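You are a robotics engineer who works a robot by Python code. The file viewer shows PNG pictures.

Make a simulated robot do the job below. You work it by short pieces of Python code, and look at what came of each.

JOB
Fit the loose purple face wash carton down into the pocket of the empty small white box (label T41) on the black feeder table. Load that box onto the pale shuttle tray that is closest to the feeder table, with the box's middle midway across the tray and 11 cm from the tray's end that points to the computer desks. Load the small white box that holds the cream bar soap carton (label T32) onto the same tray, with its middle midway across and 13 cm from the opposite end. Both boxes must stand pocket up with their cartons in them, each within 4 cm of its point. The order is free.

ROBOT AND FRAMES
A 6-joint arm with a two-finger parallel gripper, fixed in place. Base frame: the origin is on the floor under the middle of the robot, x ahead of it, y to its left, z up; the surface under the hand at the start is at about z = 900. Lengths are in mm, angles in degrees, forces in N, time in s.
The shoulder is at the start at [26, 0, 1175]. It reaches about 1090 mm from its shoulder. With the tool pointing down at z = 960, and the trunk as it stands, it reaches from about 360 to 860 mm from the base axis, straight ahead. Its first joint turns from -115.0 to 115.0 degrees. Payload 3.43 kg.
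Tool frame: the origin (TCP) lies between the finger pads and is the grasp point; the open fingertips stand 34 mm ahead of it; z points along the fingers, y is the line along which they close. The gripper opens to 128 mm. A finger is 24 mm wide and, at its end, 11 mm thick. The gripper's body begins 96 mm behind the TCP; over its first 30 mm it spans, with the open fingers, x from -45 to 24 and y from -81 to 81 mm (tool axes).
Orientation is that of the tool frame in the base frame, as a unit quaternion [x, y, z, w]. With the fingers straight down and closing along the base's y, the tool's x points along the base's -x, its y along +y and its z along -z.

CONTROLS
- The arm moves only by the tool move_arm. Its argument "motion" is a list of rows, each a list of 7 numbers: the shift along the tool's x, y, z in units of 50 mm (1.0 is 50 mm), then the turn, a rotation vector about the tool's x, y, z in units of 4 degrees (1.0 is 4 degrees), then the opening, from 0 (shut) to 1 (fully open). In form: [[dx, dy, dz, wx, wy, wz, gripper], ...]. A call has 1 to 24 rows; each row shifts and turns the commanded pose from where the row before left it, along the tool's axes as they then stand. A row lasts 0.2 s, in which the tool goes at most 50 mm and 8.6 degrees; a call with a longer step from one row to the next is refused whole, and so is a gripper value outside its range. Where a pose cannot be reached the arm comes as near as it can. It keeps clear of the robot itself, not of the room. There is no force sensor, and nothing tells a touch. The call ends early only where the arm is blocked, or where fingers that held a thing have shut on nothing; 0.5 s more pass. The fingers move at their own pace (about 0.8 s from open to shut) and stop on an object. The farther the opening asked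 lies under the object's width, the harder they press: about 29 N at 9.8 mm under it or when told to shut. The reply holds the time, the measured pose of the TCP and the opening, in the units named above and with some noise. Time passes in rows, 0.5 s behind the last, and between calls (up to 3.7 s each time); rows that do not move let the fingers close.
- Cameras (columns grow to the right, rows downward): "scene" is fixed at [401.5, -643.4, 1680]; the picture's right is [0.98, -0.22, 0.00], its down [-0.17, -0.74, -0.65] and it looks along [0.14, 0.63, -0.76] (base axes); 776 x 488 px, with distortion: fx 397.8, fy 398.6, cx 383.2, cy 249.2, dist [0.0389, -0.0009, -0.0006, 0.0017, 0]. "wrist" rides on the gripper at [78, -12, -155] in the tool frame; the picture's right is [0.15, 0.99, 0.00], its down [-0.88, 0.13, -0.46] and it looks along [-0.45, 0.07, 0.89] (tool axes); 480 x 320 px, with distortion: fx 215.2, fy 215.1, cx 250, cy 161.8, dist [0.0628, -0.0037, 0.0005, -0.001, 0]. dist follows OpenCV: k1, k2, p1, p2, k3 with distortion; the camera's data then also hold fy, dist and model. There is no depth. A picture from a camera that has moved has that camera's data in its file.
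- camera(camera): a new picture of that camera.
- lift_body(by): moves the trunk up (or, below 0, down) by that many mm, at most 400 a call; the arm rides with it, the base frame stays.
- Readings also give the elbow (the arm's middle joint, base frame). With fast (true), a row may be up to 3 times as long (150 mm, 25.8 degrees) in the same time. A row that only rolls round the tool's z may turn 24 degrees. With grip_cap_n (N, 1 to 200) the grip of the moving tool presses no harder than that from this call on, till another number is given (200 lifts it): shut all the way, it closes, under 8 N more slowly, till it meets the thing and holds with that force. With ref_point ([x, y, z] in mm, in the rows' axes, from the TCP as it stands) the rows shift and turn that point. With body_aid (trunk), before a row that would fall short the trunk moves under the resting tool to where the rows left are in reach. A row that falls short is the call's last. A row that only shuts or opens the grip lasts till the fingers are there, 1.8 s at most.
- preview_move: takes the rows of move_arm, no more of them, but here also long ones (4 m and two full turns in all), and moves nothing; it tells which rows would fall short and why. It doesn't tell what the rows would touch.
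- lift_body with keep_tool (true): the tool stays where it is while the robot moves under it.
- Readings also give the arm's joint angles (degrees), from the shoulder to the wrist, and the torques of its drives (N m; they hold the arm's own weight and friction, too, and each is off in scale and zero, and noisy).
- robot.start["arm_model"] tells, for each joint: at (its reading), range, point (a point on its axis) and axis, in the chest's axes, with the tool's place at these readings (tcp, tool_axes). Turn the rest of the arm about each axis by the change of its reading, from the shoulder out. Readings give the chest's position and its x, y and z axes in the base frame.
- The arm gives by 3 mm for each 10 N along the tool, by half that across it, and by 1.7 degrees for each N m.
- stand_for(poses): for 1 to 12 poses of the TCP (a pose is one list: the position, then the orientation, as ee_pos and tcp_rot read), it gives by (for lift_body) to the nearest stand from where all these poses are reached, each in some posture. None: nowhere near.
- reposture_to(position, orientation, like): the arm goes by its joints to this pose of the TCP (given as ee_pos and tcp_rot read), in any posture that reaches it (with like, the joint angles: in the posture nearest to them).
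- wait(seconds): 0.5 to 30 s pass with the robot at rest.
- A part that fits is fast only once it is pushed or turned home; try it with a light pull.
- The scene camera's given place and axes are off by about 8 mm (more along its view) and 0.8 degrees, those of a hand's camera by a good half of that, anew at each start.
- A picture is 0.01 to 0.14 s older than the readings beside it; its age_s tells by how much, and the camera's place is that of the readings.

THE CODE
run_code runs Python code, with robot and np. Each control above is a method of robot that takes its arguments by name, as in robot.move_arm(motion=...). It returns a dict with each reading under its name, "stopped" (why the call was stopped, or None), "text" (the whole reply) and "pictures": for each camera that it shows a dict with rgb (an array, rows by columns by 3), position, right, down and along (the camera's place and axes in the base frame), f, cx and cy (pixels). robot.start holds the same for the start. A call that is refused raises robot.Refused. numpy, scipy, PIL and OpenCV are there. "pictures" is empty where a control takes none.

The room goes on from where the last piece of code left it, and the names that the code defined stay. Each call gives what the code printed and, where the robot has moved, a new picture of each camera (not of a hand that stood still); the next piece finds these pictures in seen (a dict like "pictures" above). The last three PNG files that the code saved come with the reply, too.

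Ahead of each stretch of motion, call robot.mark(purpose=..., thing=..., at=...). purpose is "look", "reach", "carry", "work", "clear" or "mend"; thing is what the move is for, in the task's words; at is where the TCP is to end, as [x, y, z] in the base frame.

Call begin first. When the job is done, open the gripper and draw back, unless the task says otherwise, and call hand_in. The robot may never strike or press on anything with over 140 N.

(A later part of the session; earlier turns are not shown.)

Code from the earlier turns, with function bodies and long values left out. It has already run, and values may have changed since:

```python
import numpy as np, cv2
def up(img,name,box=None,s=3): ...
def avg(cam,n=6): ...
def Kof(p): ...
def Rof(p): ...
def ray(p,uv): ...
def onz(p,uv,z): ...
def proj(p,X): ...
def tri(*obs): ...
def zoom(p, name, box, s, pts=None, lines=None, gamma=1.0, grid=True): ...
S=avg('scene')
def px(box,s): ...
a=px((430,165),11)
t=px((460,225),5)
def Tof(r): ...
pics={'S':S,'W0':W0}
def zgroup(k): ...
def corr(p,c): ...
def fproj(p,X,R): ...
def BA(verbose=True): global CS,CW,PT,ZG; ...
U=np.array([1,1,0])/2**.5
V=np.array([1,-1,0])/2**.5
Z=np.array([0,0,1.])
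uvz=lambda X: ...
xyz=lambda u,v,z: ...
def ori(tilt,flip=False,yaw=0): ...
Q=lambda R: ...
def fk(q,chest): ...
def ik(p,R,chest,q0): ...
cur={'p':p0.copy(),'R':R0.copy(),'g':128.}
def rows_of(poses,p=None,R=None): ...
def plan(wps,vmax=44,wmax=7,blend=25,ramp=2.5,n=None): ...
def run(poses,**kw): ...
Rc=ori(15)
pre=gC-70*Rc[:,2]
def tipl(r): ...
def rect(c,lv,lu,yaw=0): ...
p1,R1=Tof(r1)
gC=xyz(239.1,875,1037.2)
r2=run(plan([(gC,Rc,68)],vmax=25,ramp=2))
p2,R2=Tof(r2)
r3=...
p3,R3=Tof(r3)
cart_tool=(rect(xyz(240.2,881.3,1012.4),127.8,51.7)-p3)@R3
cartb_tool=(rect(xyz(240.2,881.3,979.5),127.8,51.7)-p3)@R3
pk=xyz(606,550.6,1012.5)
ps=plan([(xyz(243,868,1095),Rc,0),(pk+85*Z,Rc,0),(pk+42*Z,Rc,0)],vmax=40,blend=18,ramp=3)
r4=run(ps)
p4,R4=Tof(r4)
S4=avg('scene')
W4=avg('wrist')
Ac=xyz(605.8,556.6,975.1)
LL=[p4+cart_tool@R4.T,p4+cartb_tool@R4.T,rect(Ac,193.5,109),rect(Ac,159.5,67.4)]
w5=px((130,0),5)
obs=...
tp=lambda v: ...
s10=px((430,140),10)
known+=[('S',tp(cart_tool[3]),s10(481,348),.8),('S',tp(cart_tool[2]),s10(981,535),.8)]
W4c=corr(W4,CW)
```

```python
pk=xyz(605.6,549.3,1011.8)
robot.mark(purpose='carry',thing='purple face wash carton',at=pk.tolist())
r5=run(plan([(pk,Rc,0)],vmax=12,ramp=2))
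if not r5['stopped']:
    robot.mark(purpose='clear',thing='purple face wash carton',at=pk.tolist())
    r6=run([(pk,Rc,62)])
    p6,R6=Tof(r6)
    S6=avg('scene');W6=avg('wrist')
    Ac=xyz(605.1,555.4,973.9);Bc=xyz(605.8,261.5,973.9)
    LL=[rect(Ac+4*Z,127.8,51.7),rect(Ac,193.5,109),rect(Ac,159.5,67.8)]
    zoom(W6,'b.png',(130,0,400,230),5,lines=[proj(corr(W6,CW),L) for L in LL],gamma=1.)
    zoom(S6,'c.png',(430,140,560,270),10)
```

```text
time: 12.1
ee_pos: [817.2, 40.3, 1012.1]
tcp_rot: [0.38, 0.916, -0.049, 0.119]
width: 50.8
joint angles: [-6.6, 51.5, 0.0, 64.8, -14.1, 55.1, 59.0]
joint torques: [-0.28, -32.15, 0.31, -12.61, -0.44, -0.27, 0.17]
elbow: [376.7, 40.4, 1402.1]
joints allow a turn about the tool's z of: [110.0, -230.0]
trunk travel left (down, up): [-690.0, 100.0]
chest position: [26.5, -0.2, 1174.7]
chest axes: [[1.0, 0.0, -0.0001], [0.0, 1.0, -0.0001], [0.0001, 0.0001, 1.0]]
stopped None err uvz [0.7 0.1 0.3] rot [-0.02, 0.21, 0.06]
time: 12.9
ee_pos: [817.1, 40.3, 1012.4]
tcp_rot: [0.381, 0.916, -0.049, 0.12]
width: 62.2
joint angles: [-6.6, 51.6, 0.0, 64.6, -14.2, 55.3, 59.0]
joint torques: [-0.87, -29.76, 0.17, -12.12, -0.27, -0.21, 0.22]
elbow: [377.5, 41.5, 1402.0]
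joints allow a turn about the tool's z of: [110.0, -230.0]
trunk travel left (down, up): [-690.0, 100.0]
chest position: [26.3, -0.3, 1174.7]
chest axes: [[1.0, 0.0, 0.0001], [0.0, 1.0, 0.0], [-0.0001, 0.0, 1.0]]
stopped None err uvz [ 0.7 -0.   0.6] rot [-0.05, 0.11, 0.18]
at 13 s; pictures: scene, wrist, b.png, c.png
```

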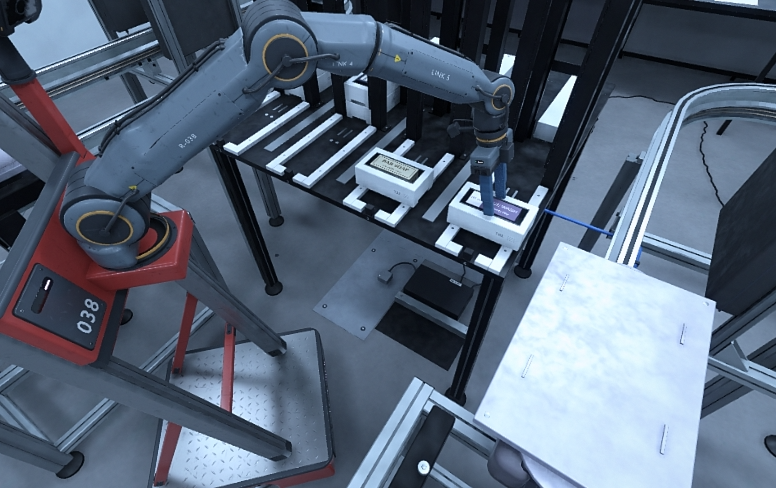

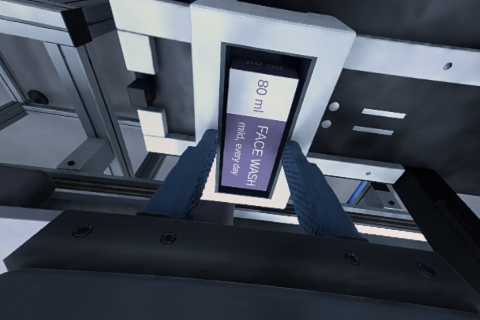

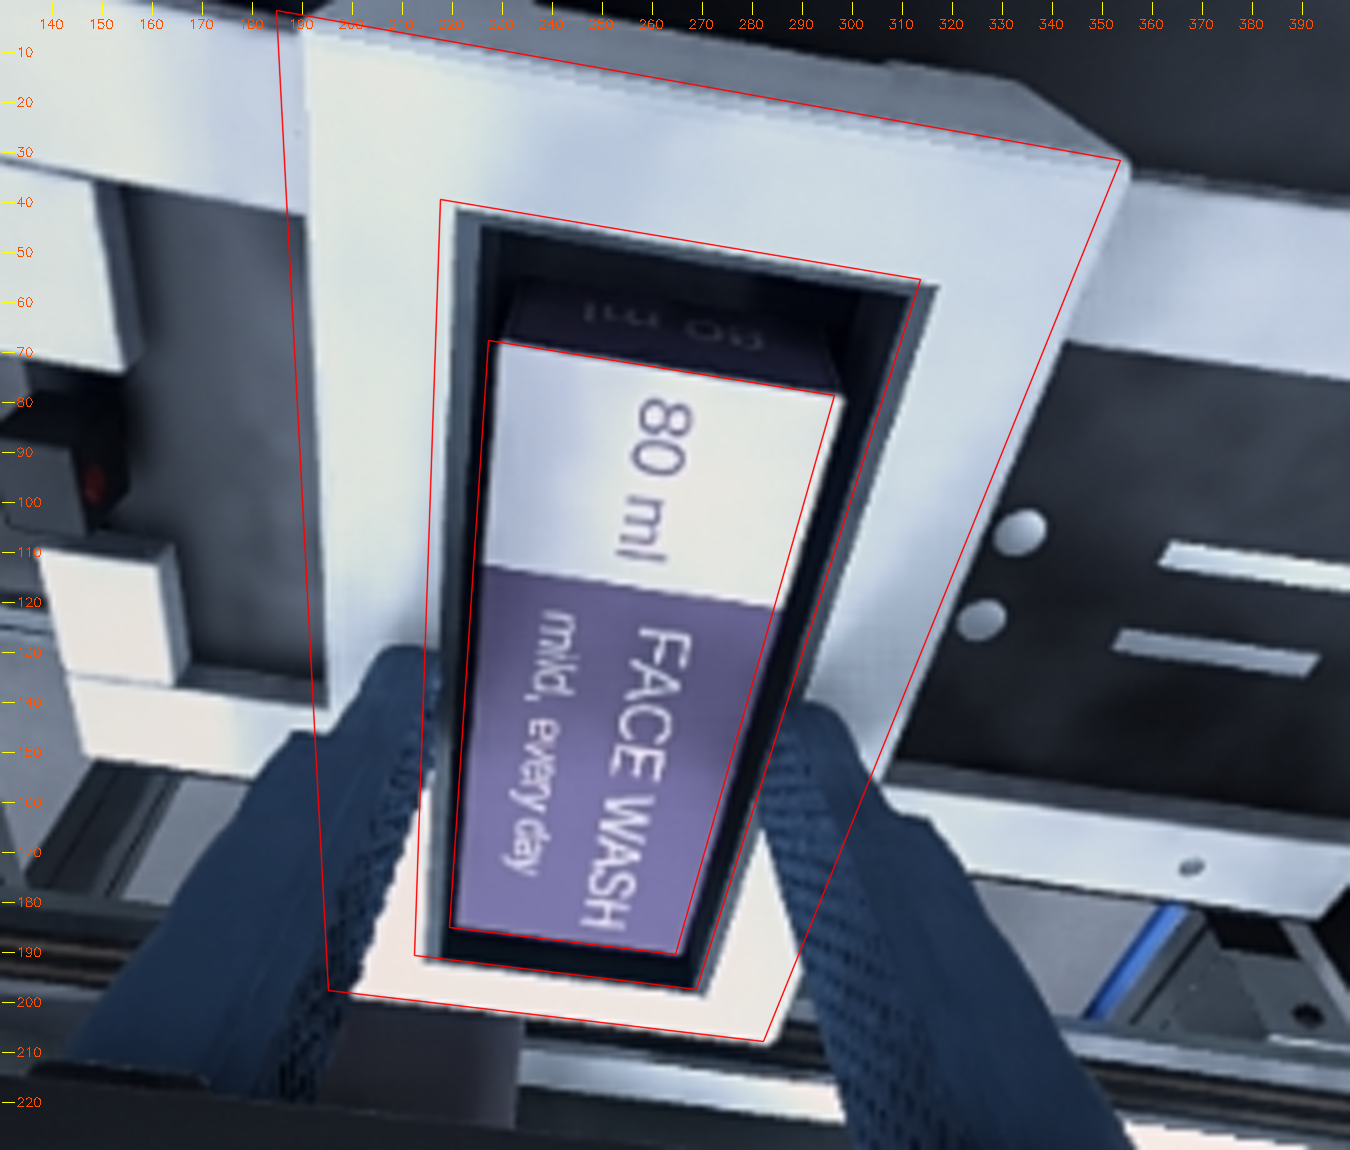

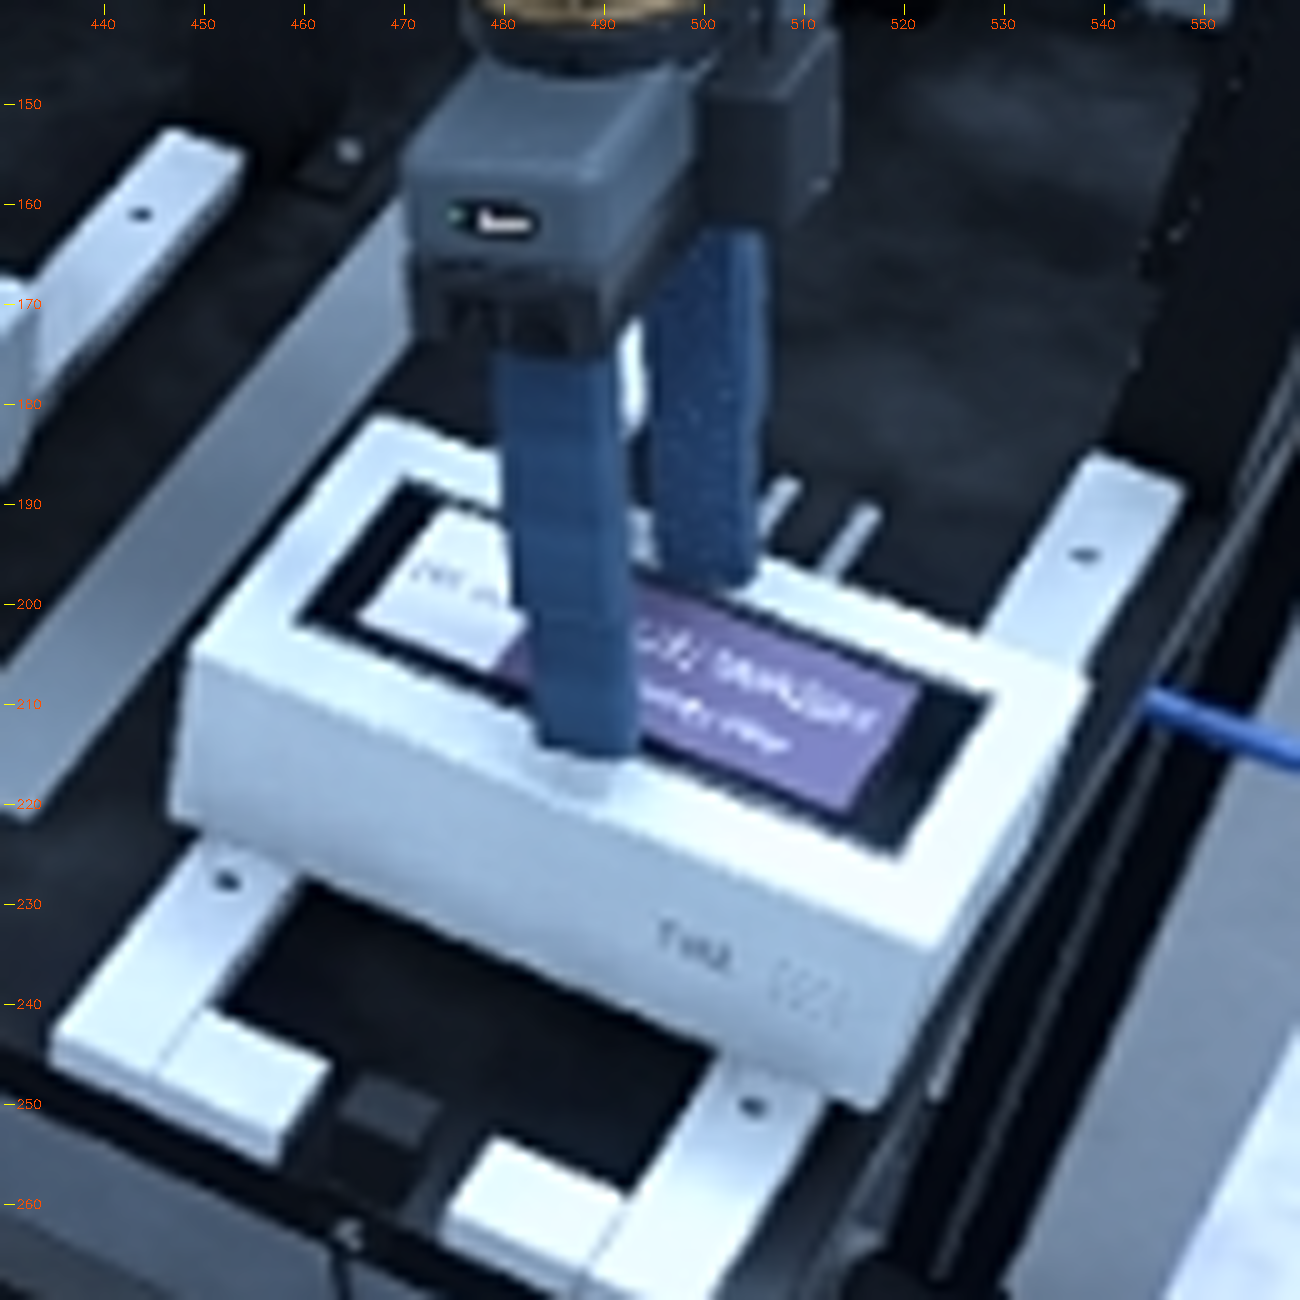

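```python
W6c=corr(W6,CW);Sc=corr(S,CS)
print('box',[uvz(onz(W6c,w5(*q),973.9)) for q in [(305,215),(327,700),(1065,340),(885,780),(455,206),(940,286),(422,962),(706,996)]])
for u_,v_ in [(s10(357,618),w5(498,343)),(s10(447,504),w5(845,398)),(s10(846,811),w5(455,927)),(s10(922,688),w5(682,956))]:
    X,e_=tri((Sc,u_),(W6c,v_));print('carton',uvz(X),e_)
for u_,v_ in [(s10(291,622),w5(455,206)),(s10(405,474),w5(940,286)),(s10(899,860),w5(422,962)),(s10(998,696),w5(706,996))]:
    X,e_=tri((Sc,u_),(W6c,v_));print('rim',uvz(X),e_)
```

```text
box [array([552.8, 480.5, 973.9]), array([552.8, 563.5, 973.9]), array([662.3, 480.6, 973.9]), array([663.1, 564.7, 973.9]), array([573.3, 476.1, 973.9]), array([642.1, 476.1, 973.9]), array([573.1, 637.4, 973.9]), array([641.9, 637.4, 973.9])]
carton [580.5 491.3 977.6] [0.4, 0.4]
carton [632.7 491.8 977.2] [0.1, 0.1]
carton [580.5 619.6 977.4] [0.1, 0.1]
carton [632.2 619.8 977. ] [0.7, 0.7]
rim [573.4 476.2 974.3] [0.2, 0.2]
rim [642.2 476.1 973.4] [0.1, 0.1]
rim [573.4 635.8 975.4] [0.1, 0.1]
rim [641.4 636.1 974.7] [0.3, 0.3]
at 13 s; pictures: none, as the robot has not moved
```

```python
Ra=ori(41);gA=xyz(607.4,554,953.5)
robot.mark(purpose='reach',thing='small white box T41',at=gA.tolist())
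sv=dict(cur)
ps1=plan([(xyz(606.5,547,1019),ori(18),128),(xyz(607.4,538,1016),Ra,128)],blend=8,ramp=1.5,n=6)
ps1=[(p,R,62 if i==0 else 128) for i,(p,R,_) in enumerate(ps1)]
cur.update(p=ps1[-1][0],R=Ra,g=128);ps2=plan([(gA,Ra,128)],vmax=17,ramp=2.5);cur.update(sv)
ps=ps1+ps2;print([uvz(p[0]) for p in ps],robot.preview_move(motion=rows_of(ps))['text'])
r7=run(ps);p7,R7=Tof(r7)
if not r7['stopped'] and np.linalg.norm(p7-gA)<3:
    r8=run([(gA,Ra,0)],grip_cap_n=200)
S8=avg('scene');W8=avg('wrist')
zoom(S8,'c.png',(400,140,560,270),8)
zoom(W8,'b.png',(0,0,480,320),3)
```

```text
[array([ 606.1,  547.9, 1015.9]), array([ 606.7,  545.3, 1018.4]), array([ 606.9,  543.1, 1017.7]), array([ 607.1,  540.9, 1017. ]), array([ 607.3,  538.7, 1016.2]), array([ 607.4,  538. , 1016. ]), array([ 607.4,  538.7, 1013.3]), array([ 607.4,  540.8, 1005.1]), array([607.4, 544.3, 991.5]), array([607.4, 547.7, 978. ]), array([607.4, 551.2, 964.4]), array([607.4, 553.3, 956.2]), array([607.4, 554. , 953.5])] every row is in reach
time: 15.9
ee_pos: [820.9, 38.7, 954.5]
tcp_rot: [0.359, 0.865, -0.134, 0.325]
width: 127.9
joint angles: [-12.9, 52.7, 0.0, 80.0, -60.2, 40.0, 103.6]
joint torques: [0.2, -32.04, 0.52, -11.02, -0.64, 0.04, 0.01]
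elbow: [377.4, 76.8, 1396.0]
joints allow a turn about the tool's z of: [70.0, -270.0]
trunk travel left (down, up): [-690.0, 100.0]
chest position: [26.4, -0.3, 1174.7]
chest axes: [[1.0, 0.0, 0.0], [0.0, 1.0, 0.0], [0.0, 0.0, 1.0]]
stopped None err uvz [ 0.4 -0.9  1. ] rot [-0.04, -0.15, 0.09]
time: 17.1
ee_pos: [821.0, 39.0, 954.4]
tcp_rot: [0.36, 0.865, -0.134, 0.323]
width: 109.9
joint angles: [-12.9, 52.7, 0.0, 79.9, -60.1, 40.0, 103.5]
joint torques: [0.06, -31.09, 0.33, -9.4, -0.8, -0.14, 0.39]
elbow: [377.4, 76.8, 1396.0]
joints allow a turn about the tool's z of: [70.0, -270.0]
trunk travel left (down, up): [-690.0, 100.0]
chest position: [26.4, -0.2, 1174.7]
chest axes: [[1.0, 0.0, 0.0], [0.0, 1.0, -0.0001], [0.0, 0.0001, 1.0]]
stopped None err uvz [ 0.7 -1.   0.9] rot [0.08, 0.07, 0.16]
at 17 s; pictures: scene, wrist, c.png, b.png
```

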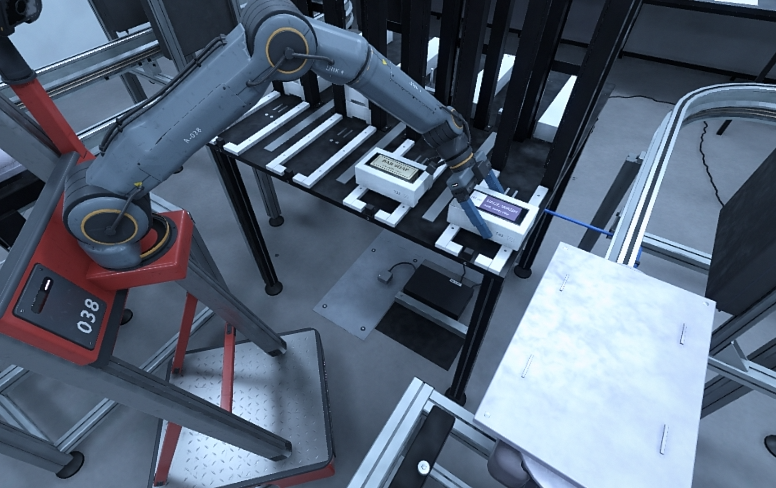

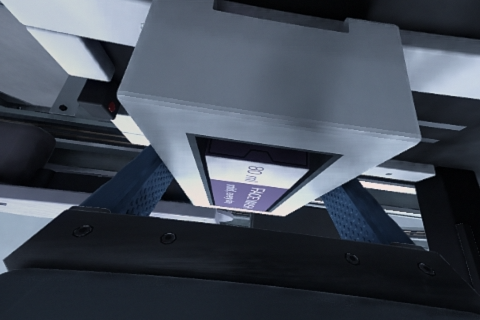

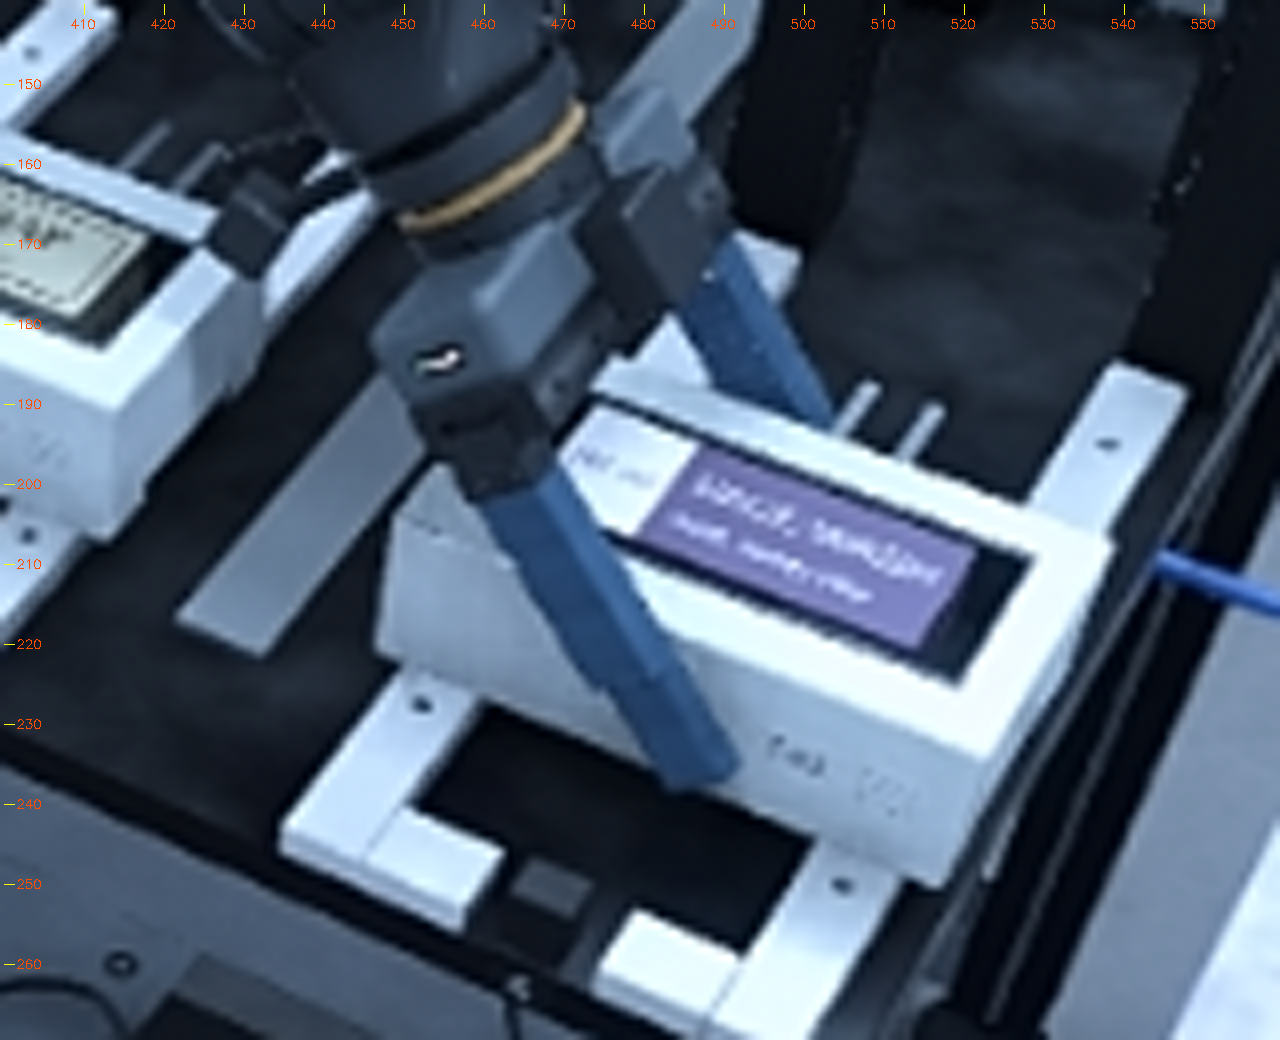

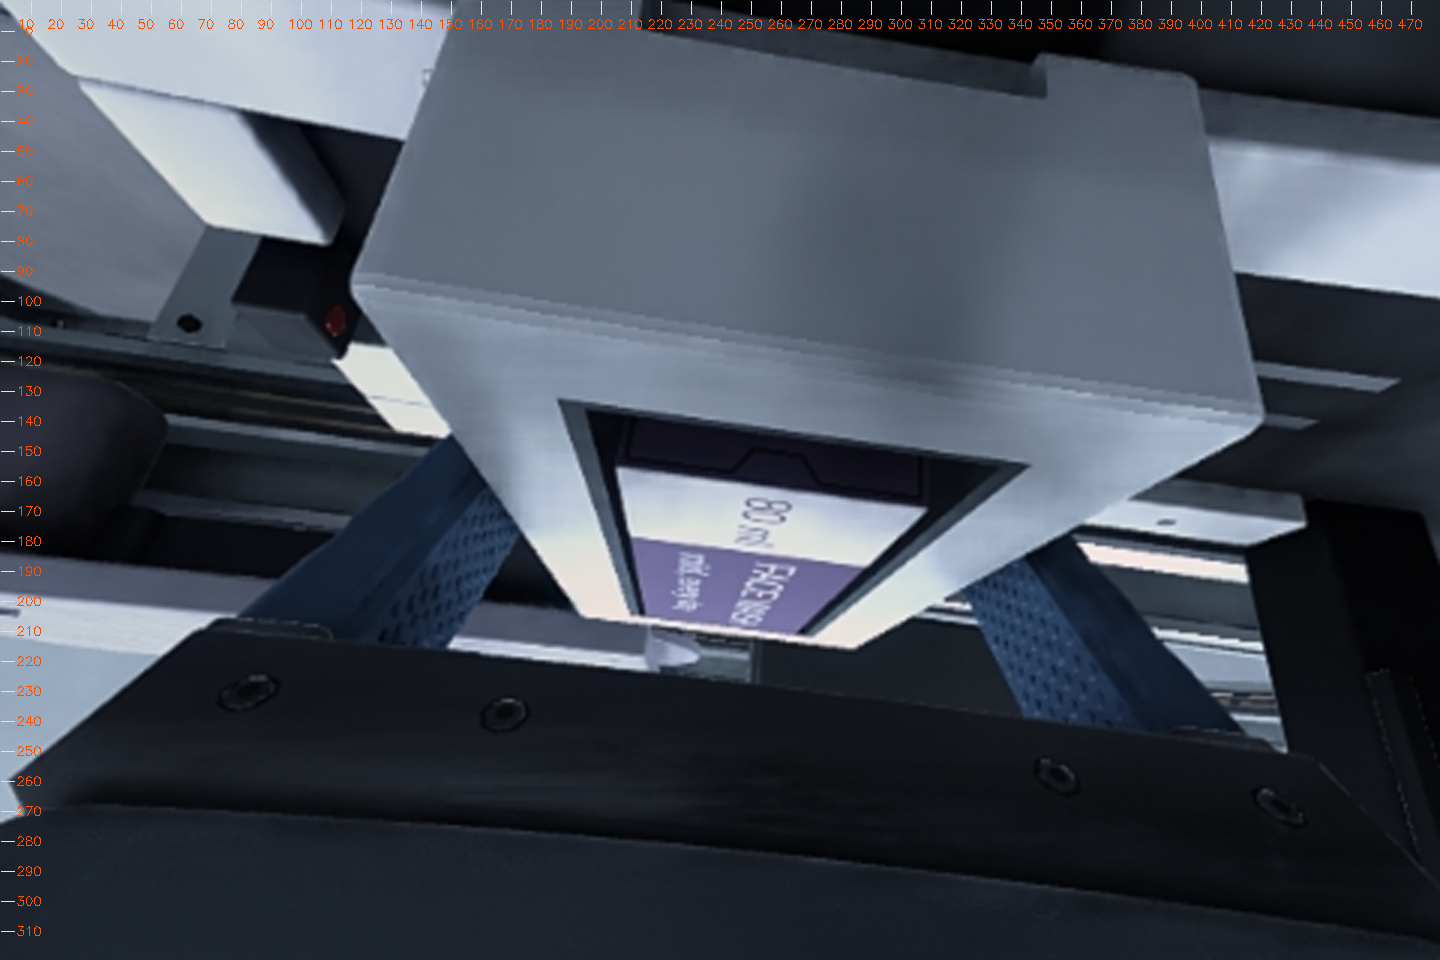

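```python
zt=ZG['tray']
TR=np.array([uvz(onz(Sc,t(*q),zt)) for q in[(502,83),(1281,385),(70,964),(1157,1313),(635,1313)]]);print(TR)
print('ribs',np.array([uvz(onz(Sc,t(*q),zt+3)) for q in[(537,248),(505,327),(362,650),(315,762),(1127,493),(1108,595),(1035,998),(1010,1143)]]))
ufar=TR[:2,0].mean();unear=TR[[2,4],0].mean();vmid=TR[:4,1].mean();print(ufar,unear,vmid)
p8,R8=Tof(r8);Ac=xyz(607.9,556,973.9)
boxA_tool=[(rect(Ac+dz*Z,193.5,110)-p8)@R8 for dz in(0,-61)]
tA=xyz(ufar-110,vmid-2.5,zt+41.5)
robot.mark(purpose='carry',thing='small white box T41',at=tA.tolist())
ps=plan([(xyz(602,558,1058),Ra,0),(tA+42*Z-25*V+8*U,Ra,0),(tA+15*Z,Ra,0)],vmax=34,blend=16,ramp=3);print(len(ps),robot.preview_move(motion=rows_of(ps))['text']);print(np.array([uvz(p[0]) for p in ps]).T)
r9=run(ps);p9,R9=Tof(r9)
S9=avg('scene');W9=avg('wrist')
LL=[p9+L@R9.T for L in boxA_tool]
zoom(S9,'c.png',(520,200,730,370),7,lines=[proj(corr(S9,CS),L) for L in LL],gamma=1.6)
zoom(W9,'b.png',(0,0,480,320),3,lines=[proj(corr(W9,CW),L) for L in LL])
```

```text
[[ 570.   731.3  979.6]
 [ 570.8 1032.7  979.6]
 [ 105.   729.4  979.6]
 [ 189.1 1032.   979.6]
 [ 105.2  908.3  979.6]]
ribs [[481.5 772.  982.6]
 [433.9 773.  982.6]
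 [263.7 772.4 982.6]
 [213.7 772.8 982.6]
 [482.7 989.6 982.6]
 [432.2 989.6 982.6]
 [263.9 989.7 982.6]
 [213.4 989.7 982.6]]
570.4477745800648 105.06641190258877 881.3523948707023
17 every row is in reach
[[ 607.1  606.3  604.8  602.9  596.3  583.3  569.6  555.9  542.2  528.4
   514.7  501.   487.3  473.9  465.5  461.7  460.4]
 [ 554.2  554.8  555.9  557.8  570.8  599.4  629.8  660.2  690.6  721.
   751.4  781.8  812.2  842.1  863.7  875.1  878.9]
 [ 959.   975.7 1003.4 1036.1 1056.1 1058.7 1059.2 1059.8 1060.3 1060.8
  1061.3 1061.9 1062.4 1061.4 1051.  1040.  1036.1]]
time: 21.1
ee_pos: [944.8, -294.5, 1035.2]
tcp_rot: [0.36, 0.865, -0.135, 0.324]
width: 109.9
joint angles: [12.6, 68.2, 0.0, 36.6, -31.0, 43.3, 49.3]
joint torques: [0.09, -39.13, 0.78, -15.48, -0.68, -0.82, 0.08]
elbow: [423.8, -87.7, 1291.6]
joints allow a turn about the tool's z of: [120.0, -220.0]
trunk travel left (down, up): [-690.0, 100.0]
chest position: [26.6, -0.4, 1174.7]
chest axes: [[1.0, 0.0, -0.0002], [0.0, 1.0, 0.0001], [0.0002, -0.0001, 1.0]]
stopped None err uvz [-0.6 -2.5 -0.9] rot [0.14, -0.07, 0.14]
at 21 s; pictures: scene, wrist, c.png, b.png
```

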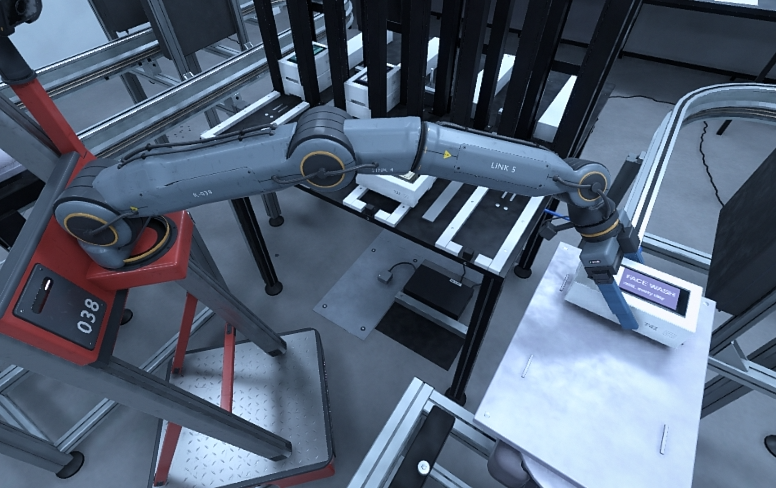

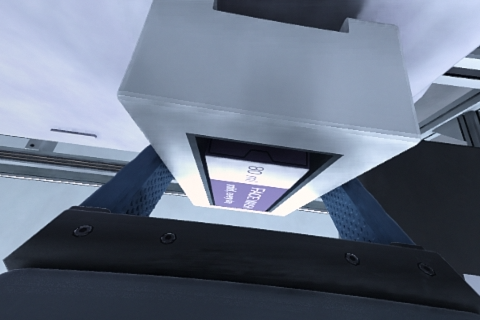

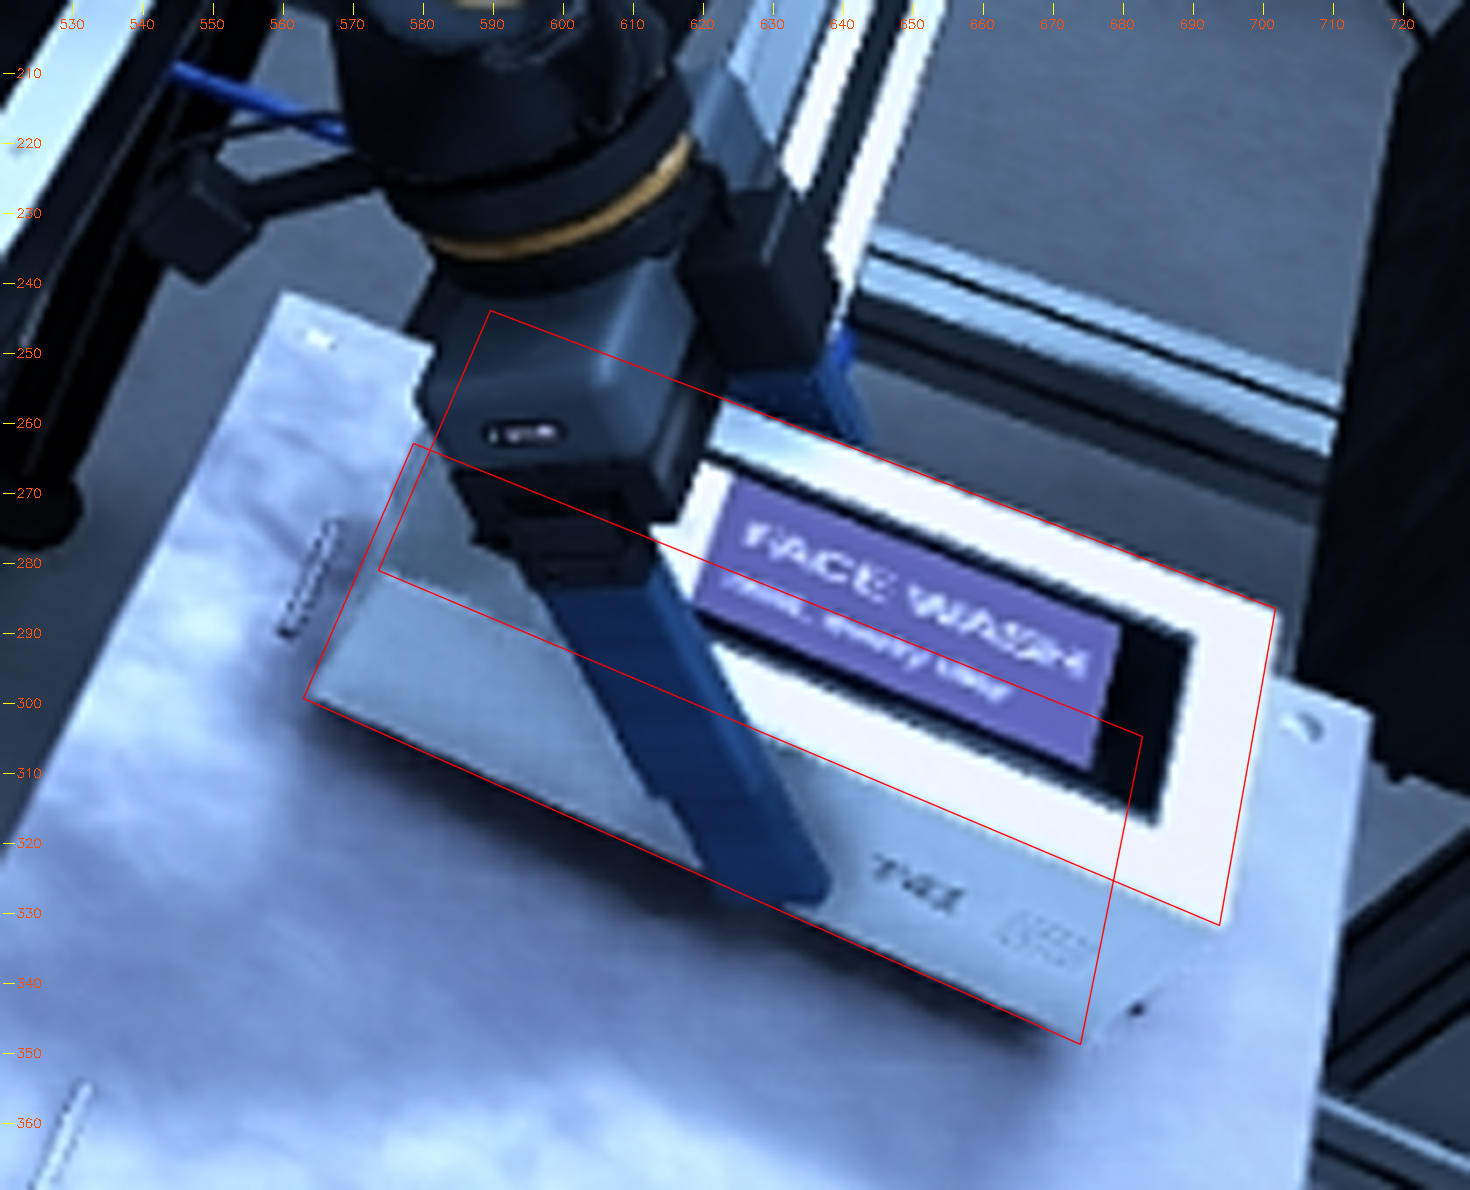

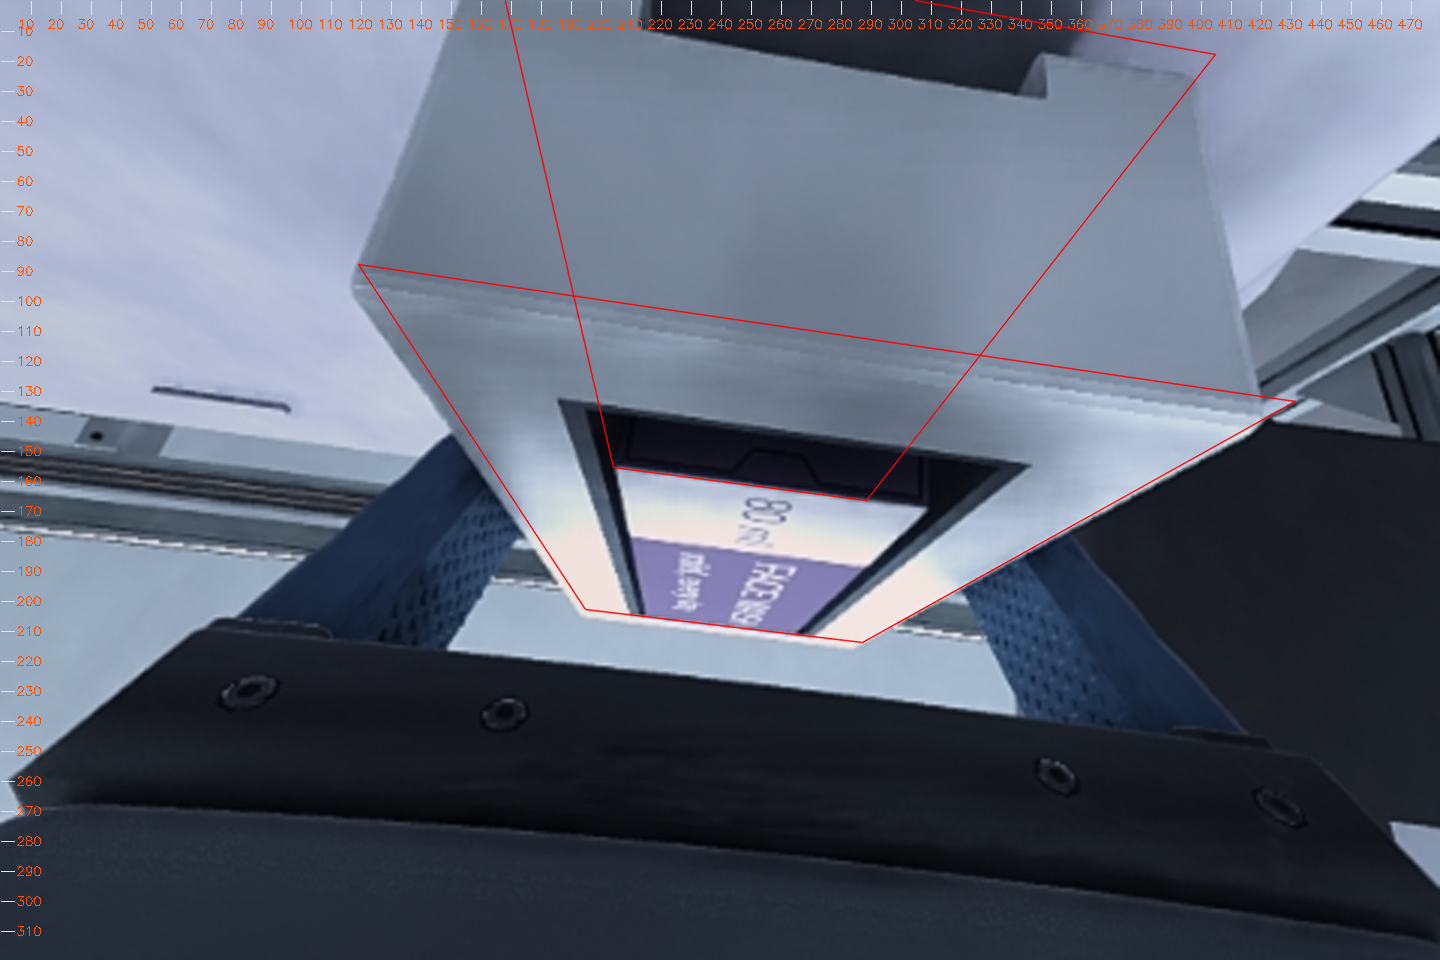

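```python
tA=xyz(ufar-110,vmid-2.5,1019.2)
robot.mark(purpose='carry',thing='small white box T41',at=tA.tolist())
r10=run(plan([(tA,Ra,0)],vmax=7,ramp=1.5));p10,R10=Tof(r10)
S10=avg('scene');W10=avg('wrist')
zoom(S10,'c.png',(520,200,730,370),7,gamma=1.6)
zoom(W10,'b.png',(0,0,480,320),3)
```

```text
time: 22.2
ee_pos: [945.7, -295.5, 1019.4]
tcp_rot: [0.36, 0.865, -0.135, 0.324]
width: 109.9
joint angles: [12.5, 69.4, 0.0, 36.4, -31.6, 42.4, 50.2]
joint torques: [-0.16, -38.0, 0.19, -14.24, -0.87, -0.8, 0.24]
elbow: [423.9, -88.9, 1282.0]
joints allow a turn about the tool's z of: [120.0, -220.0]
trunk travel left (down, up): [-690.0, 100.0]
chest position: [26.5, -0.4, 1174.7]
chest axes: [[1.0, 0.0, -0.0002], [0.0, 1.0, 0.0001], [0.0002, -0.0001, 1.0]]
stopped None err uvz [-0.7 -1.2  0.2] rot [0.14, -0.07, 0.14]
at 22 s; pictures: scene, wrist, c.png, b.png
```

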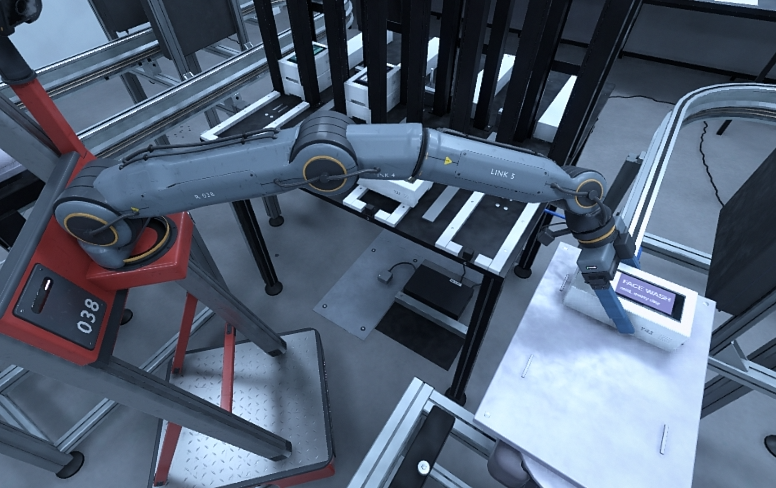

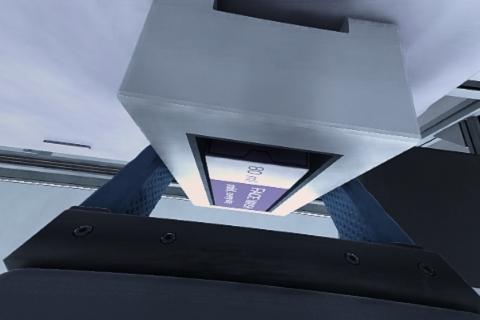

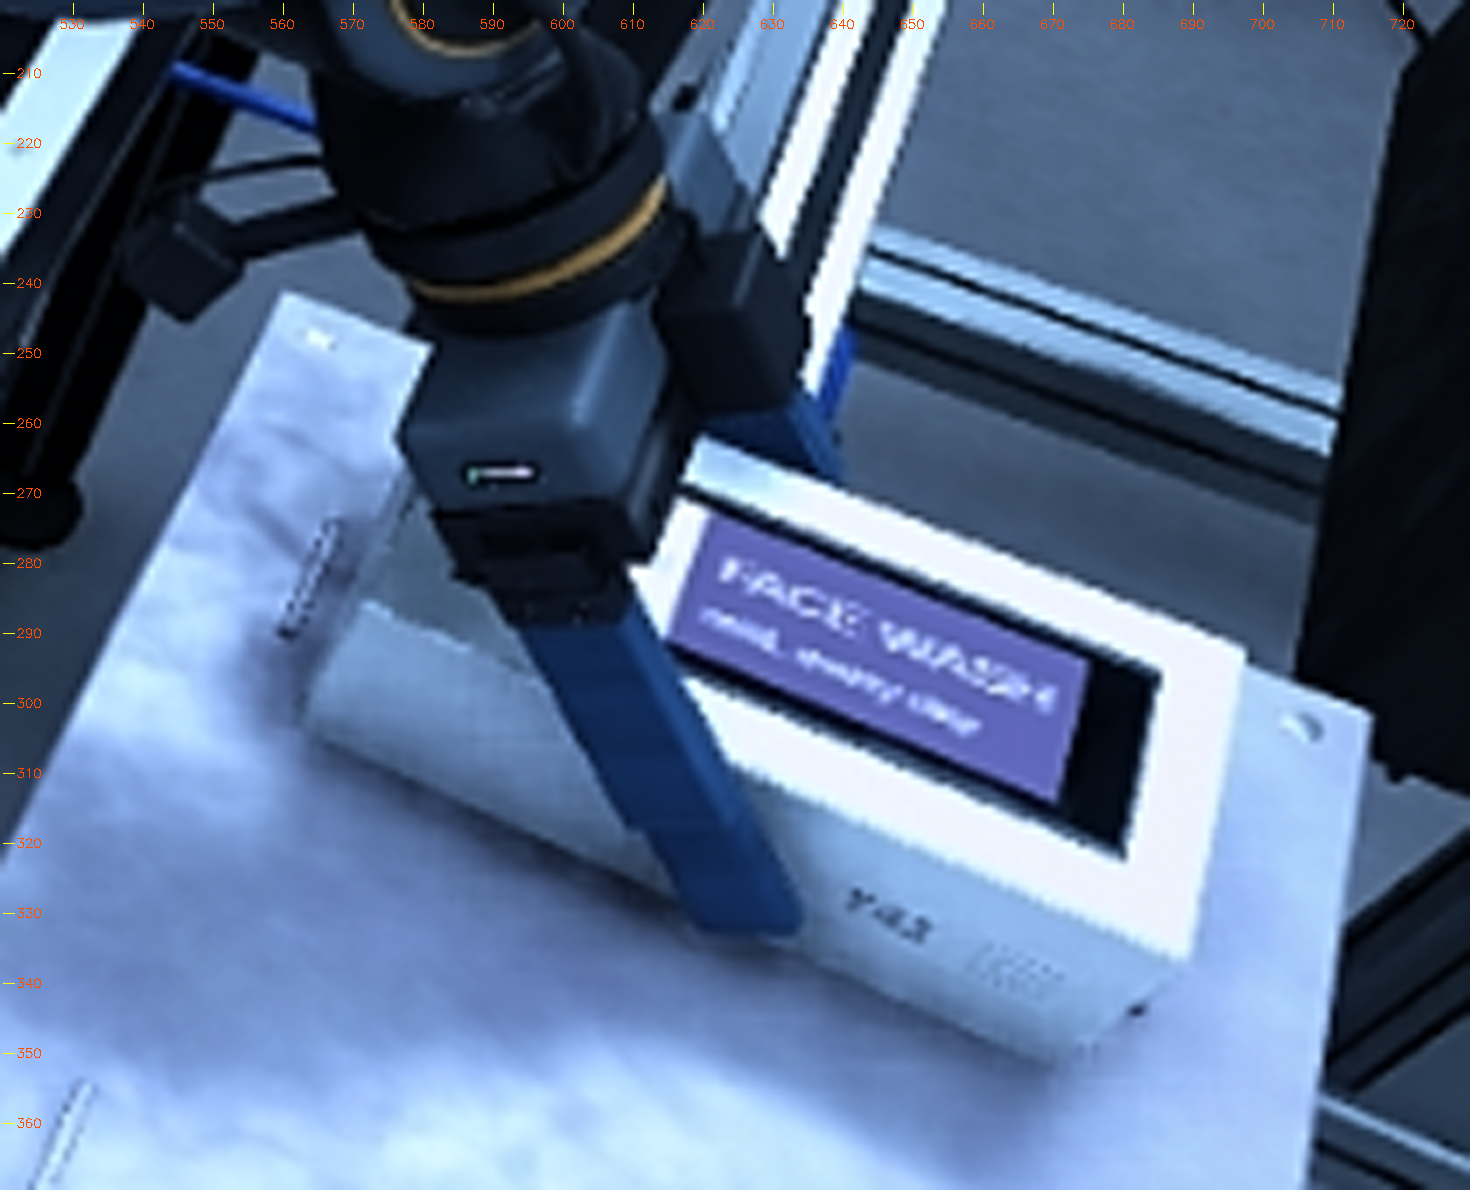

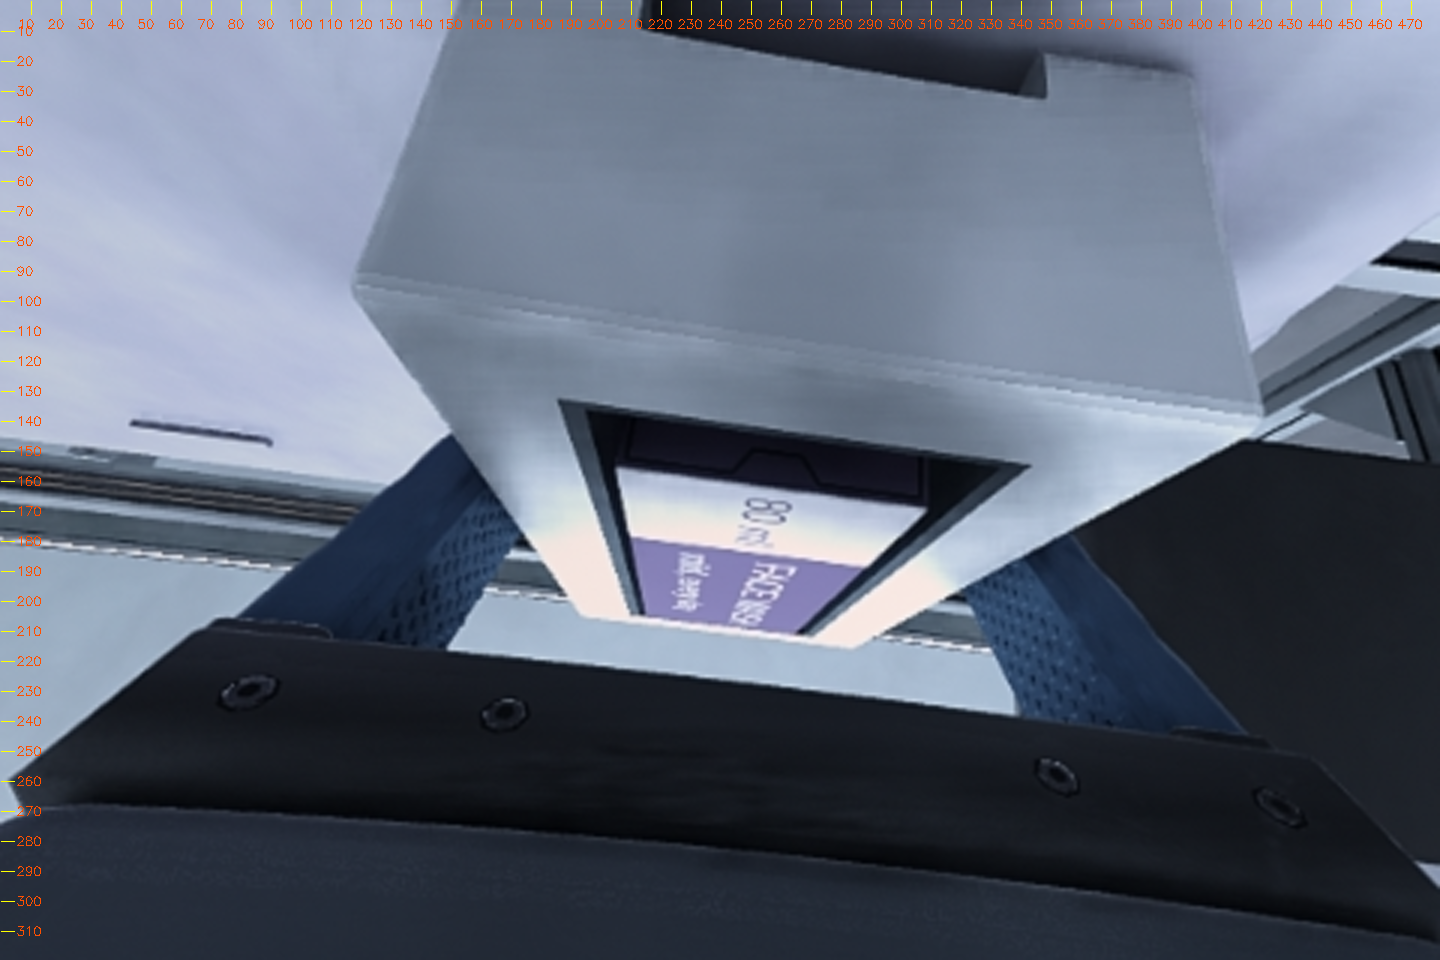

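```python
back=tA-110*Ra[:,2]
robot.mark(purpose='clear',thing='small white box T41',at=back.tolist())
r11=run([(tA,Ra,128)]);W11=avg('wrist',3)
Rb=ori(22);gB=xyz(606,258.5,957);preB=gB-78*Rb[:,2]
assert r11['width']>125
robot.mark(purpose='reach',thing='small white box T32 with the bar soap carton',at=gB.tolist())
ps=plan([(back,Ra,128),(xyz(604,255,1085),Rb,128),(preB,Rb,128)],vmax=44,blend=20,ramp=3);print(len(ps),robot.preview_move(motion=rows_of(ps))['text']);print(np.array([uvz(p[0]) for p in ps]).T)
r12=run(ps);p12,R12=Tof(r12)
S12=avg('scene');W12=avg('wrist')
LL=[rect(Bc,193.5,110),rect(Bc,159.5,68)]
zoom(W12,'b.png',(130,0,400,230),5,lines=[proj(corr(W12,CW),L) for L in LL],gamma=1.2)
zoom(S12,'c.png',(520,200,730,370),7,gamma=1.6,lines=[proj(Sc,rect(xyz(ufar-110,vmid,zt+60),193.5,110))])
zoom(W11,'a.png',(0,0,480,320),3)
```

```text
time: 23.0
ee_pos: [946.0, -295.7, 1018.2]
tcp_rot: [0.359, 0.865, -0.134, 0.324]
width: 127.7
joint angles: [12.5, 69.5, 0.0, 36.5, -31.8, 42.2, 50.4]
joint torques: [0.13, -37.38, 0.21, -13.4, -0.65, -0.64, 0.22]
elbow: [425.5, -85.0, 1282.5]
joints allow a turn about the tool's z of: [120.0, -220.0]
trunk travel left (down, up): [-690.0, 100.0]
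chest position: [26.4, -0.3, 1174.7]
chest axes: [[1.0, 0.0, -0.0001], [0.0, 1.0, 0.0], [0.0001, 0.0, 1.0]]
stopped None err uvz [-0.6 -0.8 -1. ] rot [0.01, -0.05, 0.08]
20 every row is in reach
[[ 460.4  460.4  460.5  462.3  471.2  482.2  493.2  504.1  515.1  526.1
   537.1  548.1  559.   570.   581.   592.   601.6  605.   605.8  606. ]
 [ 874.1  859.8  835.9  805.   765.3  723.2  681.   638.8  596.6  554.4
   512.2  470.   427.8  385.6  343.4  301.2  262.3  241.7  232.3  229.3]
 [1024.7 1041.2 1068.5 1095.6 1100.8 1099.6 1098.3 1097.  1095.7 1094.3
  1093.  1091.7 1090.4 1089.1 1087.8 1086.4 1079.8 1055.3 1035.9 1029.3]]
time: 27.5
ee_pos: [589.7, 268.1, 1028.8]
tcp_rot: [0.377, 0.906, -0.072, 0.177]
width: 127.7
joint angles: [-33.9, 32.0, 0.0, 99.6, -29.7, 47.9, 99.2]
joint torques: [0.11, -25.37, 0.06, -11.3, -0.37, -0.03, 0.07]
elbow: [240.0, 143.5, 1508.3]
joints allow a turn about the tool's z of: [70.0, -270.0]
trunk travel left (down, up): [-690.0, 100.0]
chest position: [26.4, -0.2, 1174.7]
chest axes: [[1.0, 0.0, 0.0], [0.0, 1.0, -0.0001], [0.0, 0.0001, 1.0]]
stopped None err uvz [ 0.6 -1.9 -0.5] rot [-0.1, -0.04, 0.21]
at 27 s; pictures: scene, wrist, b.png, c.png, a.png
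```

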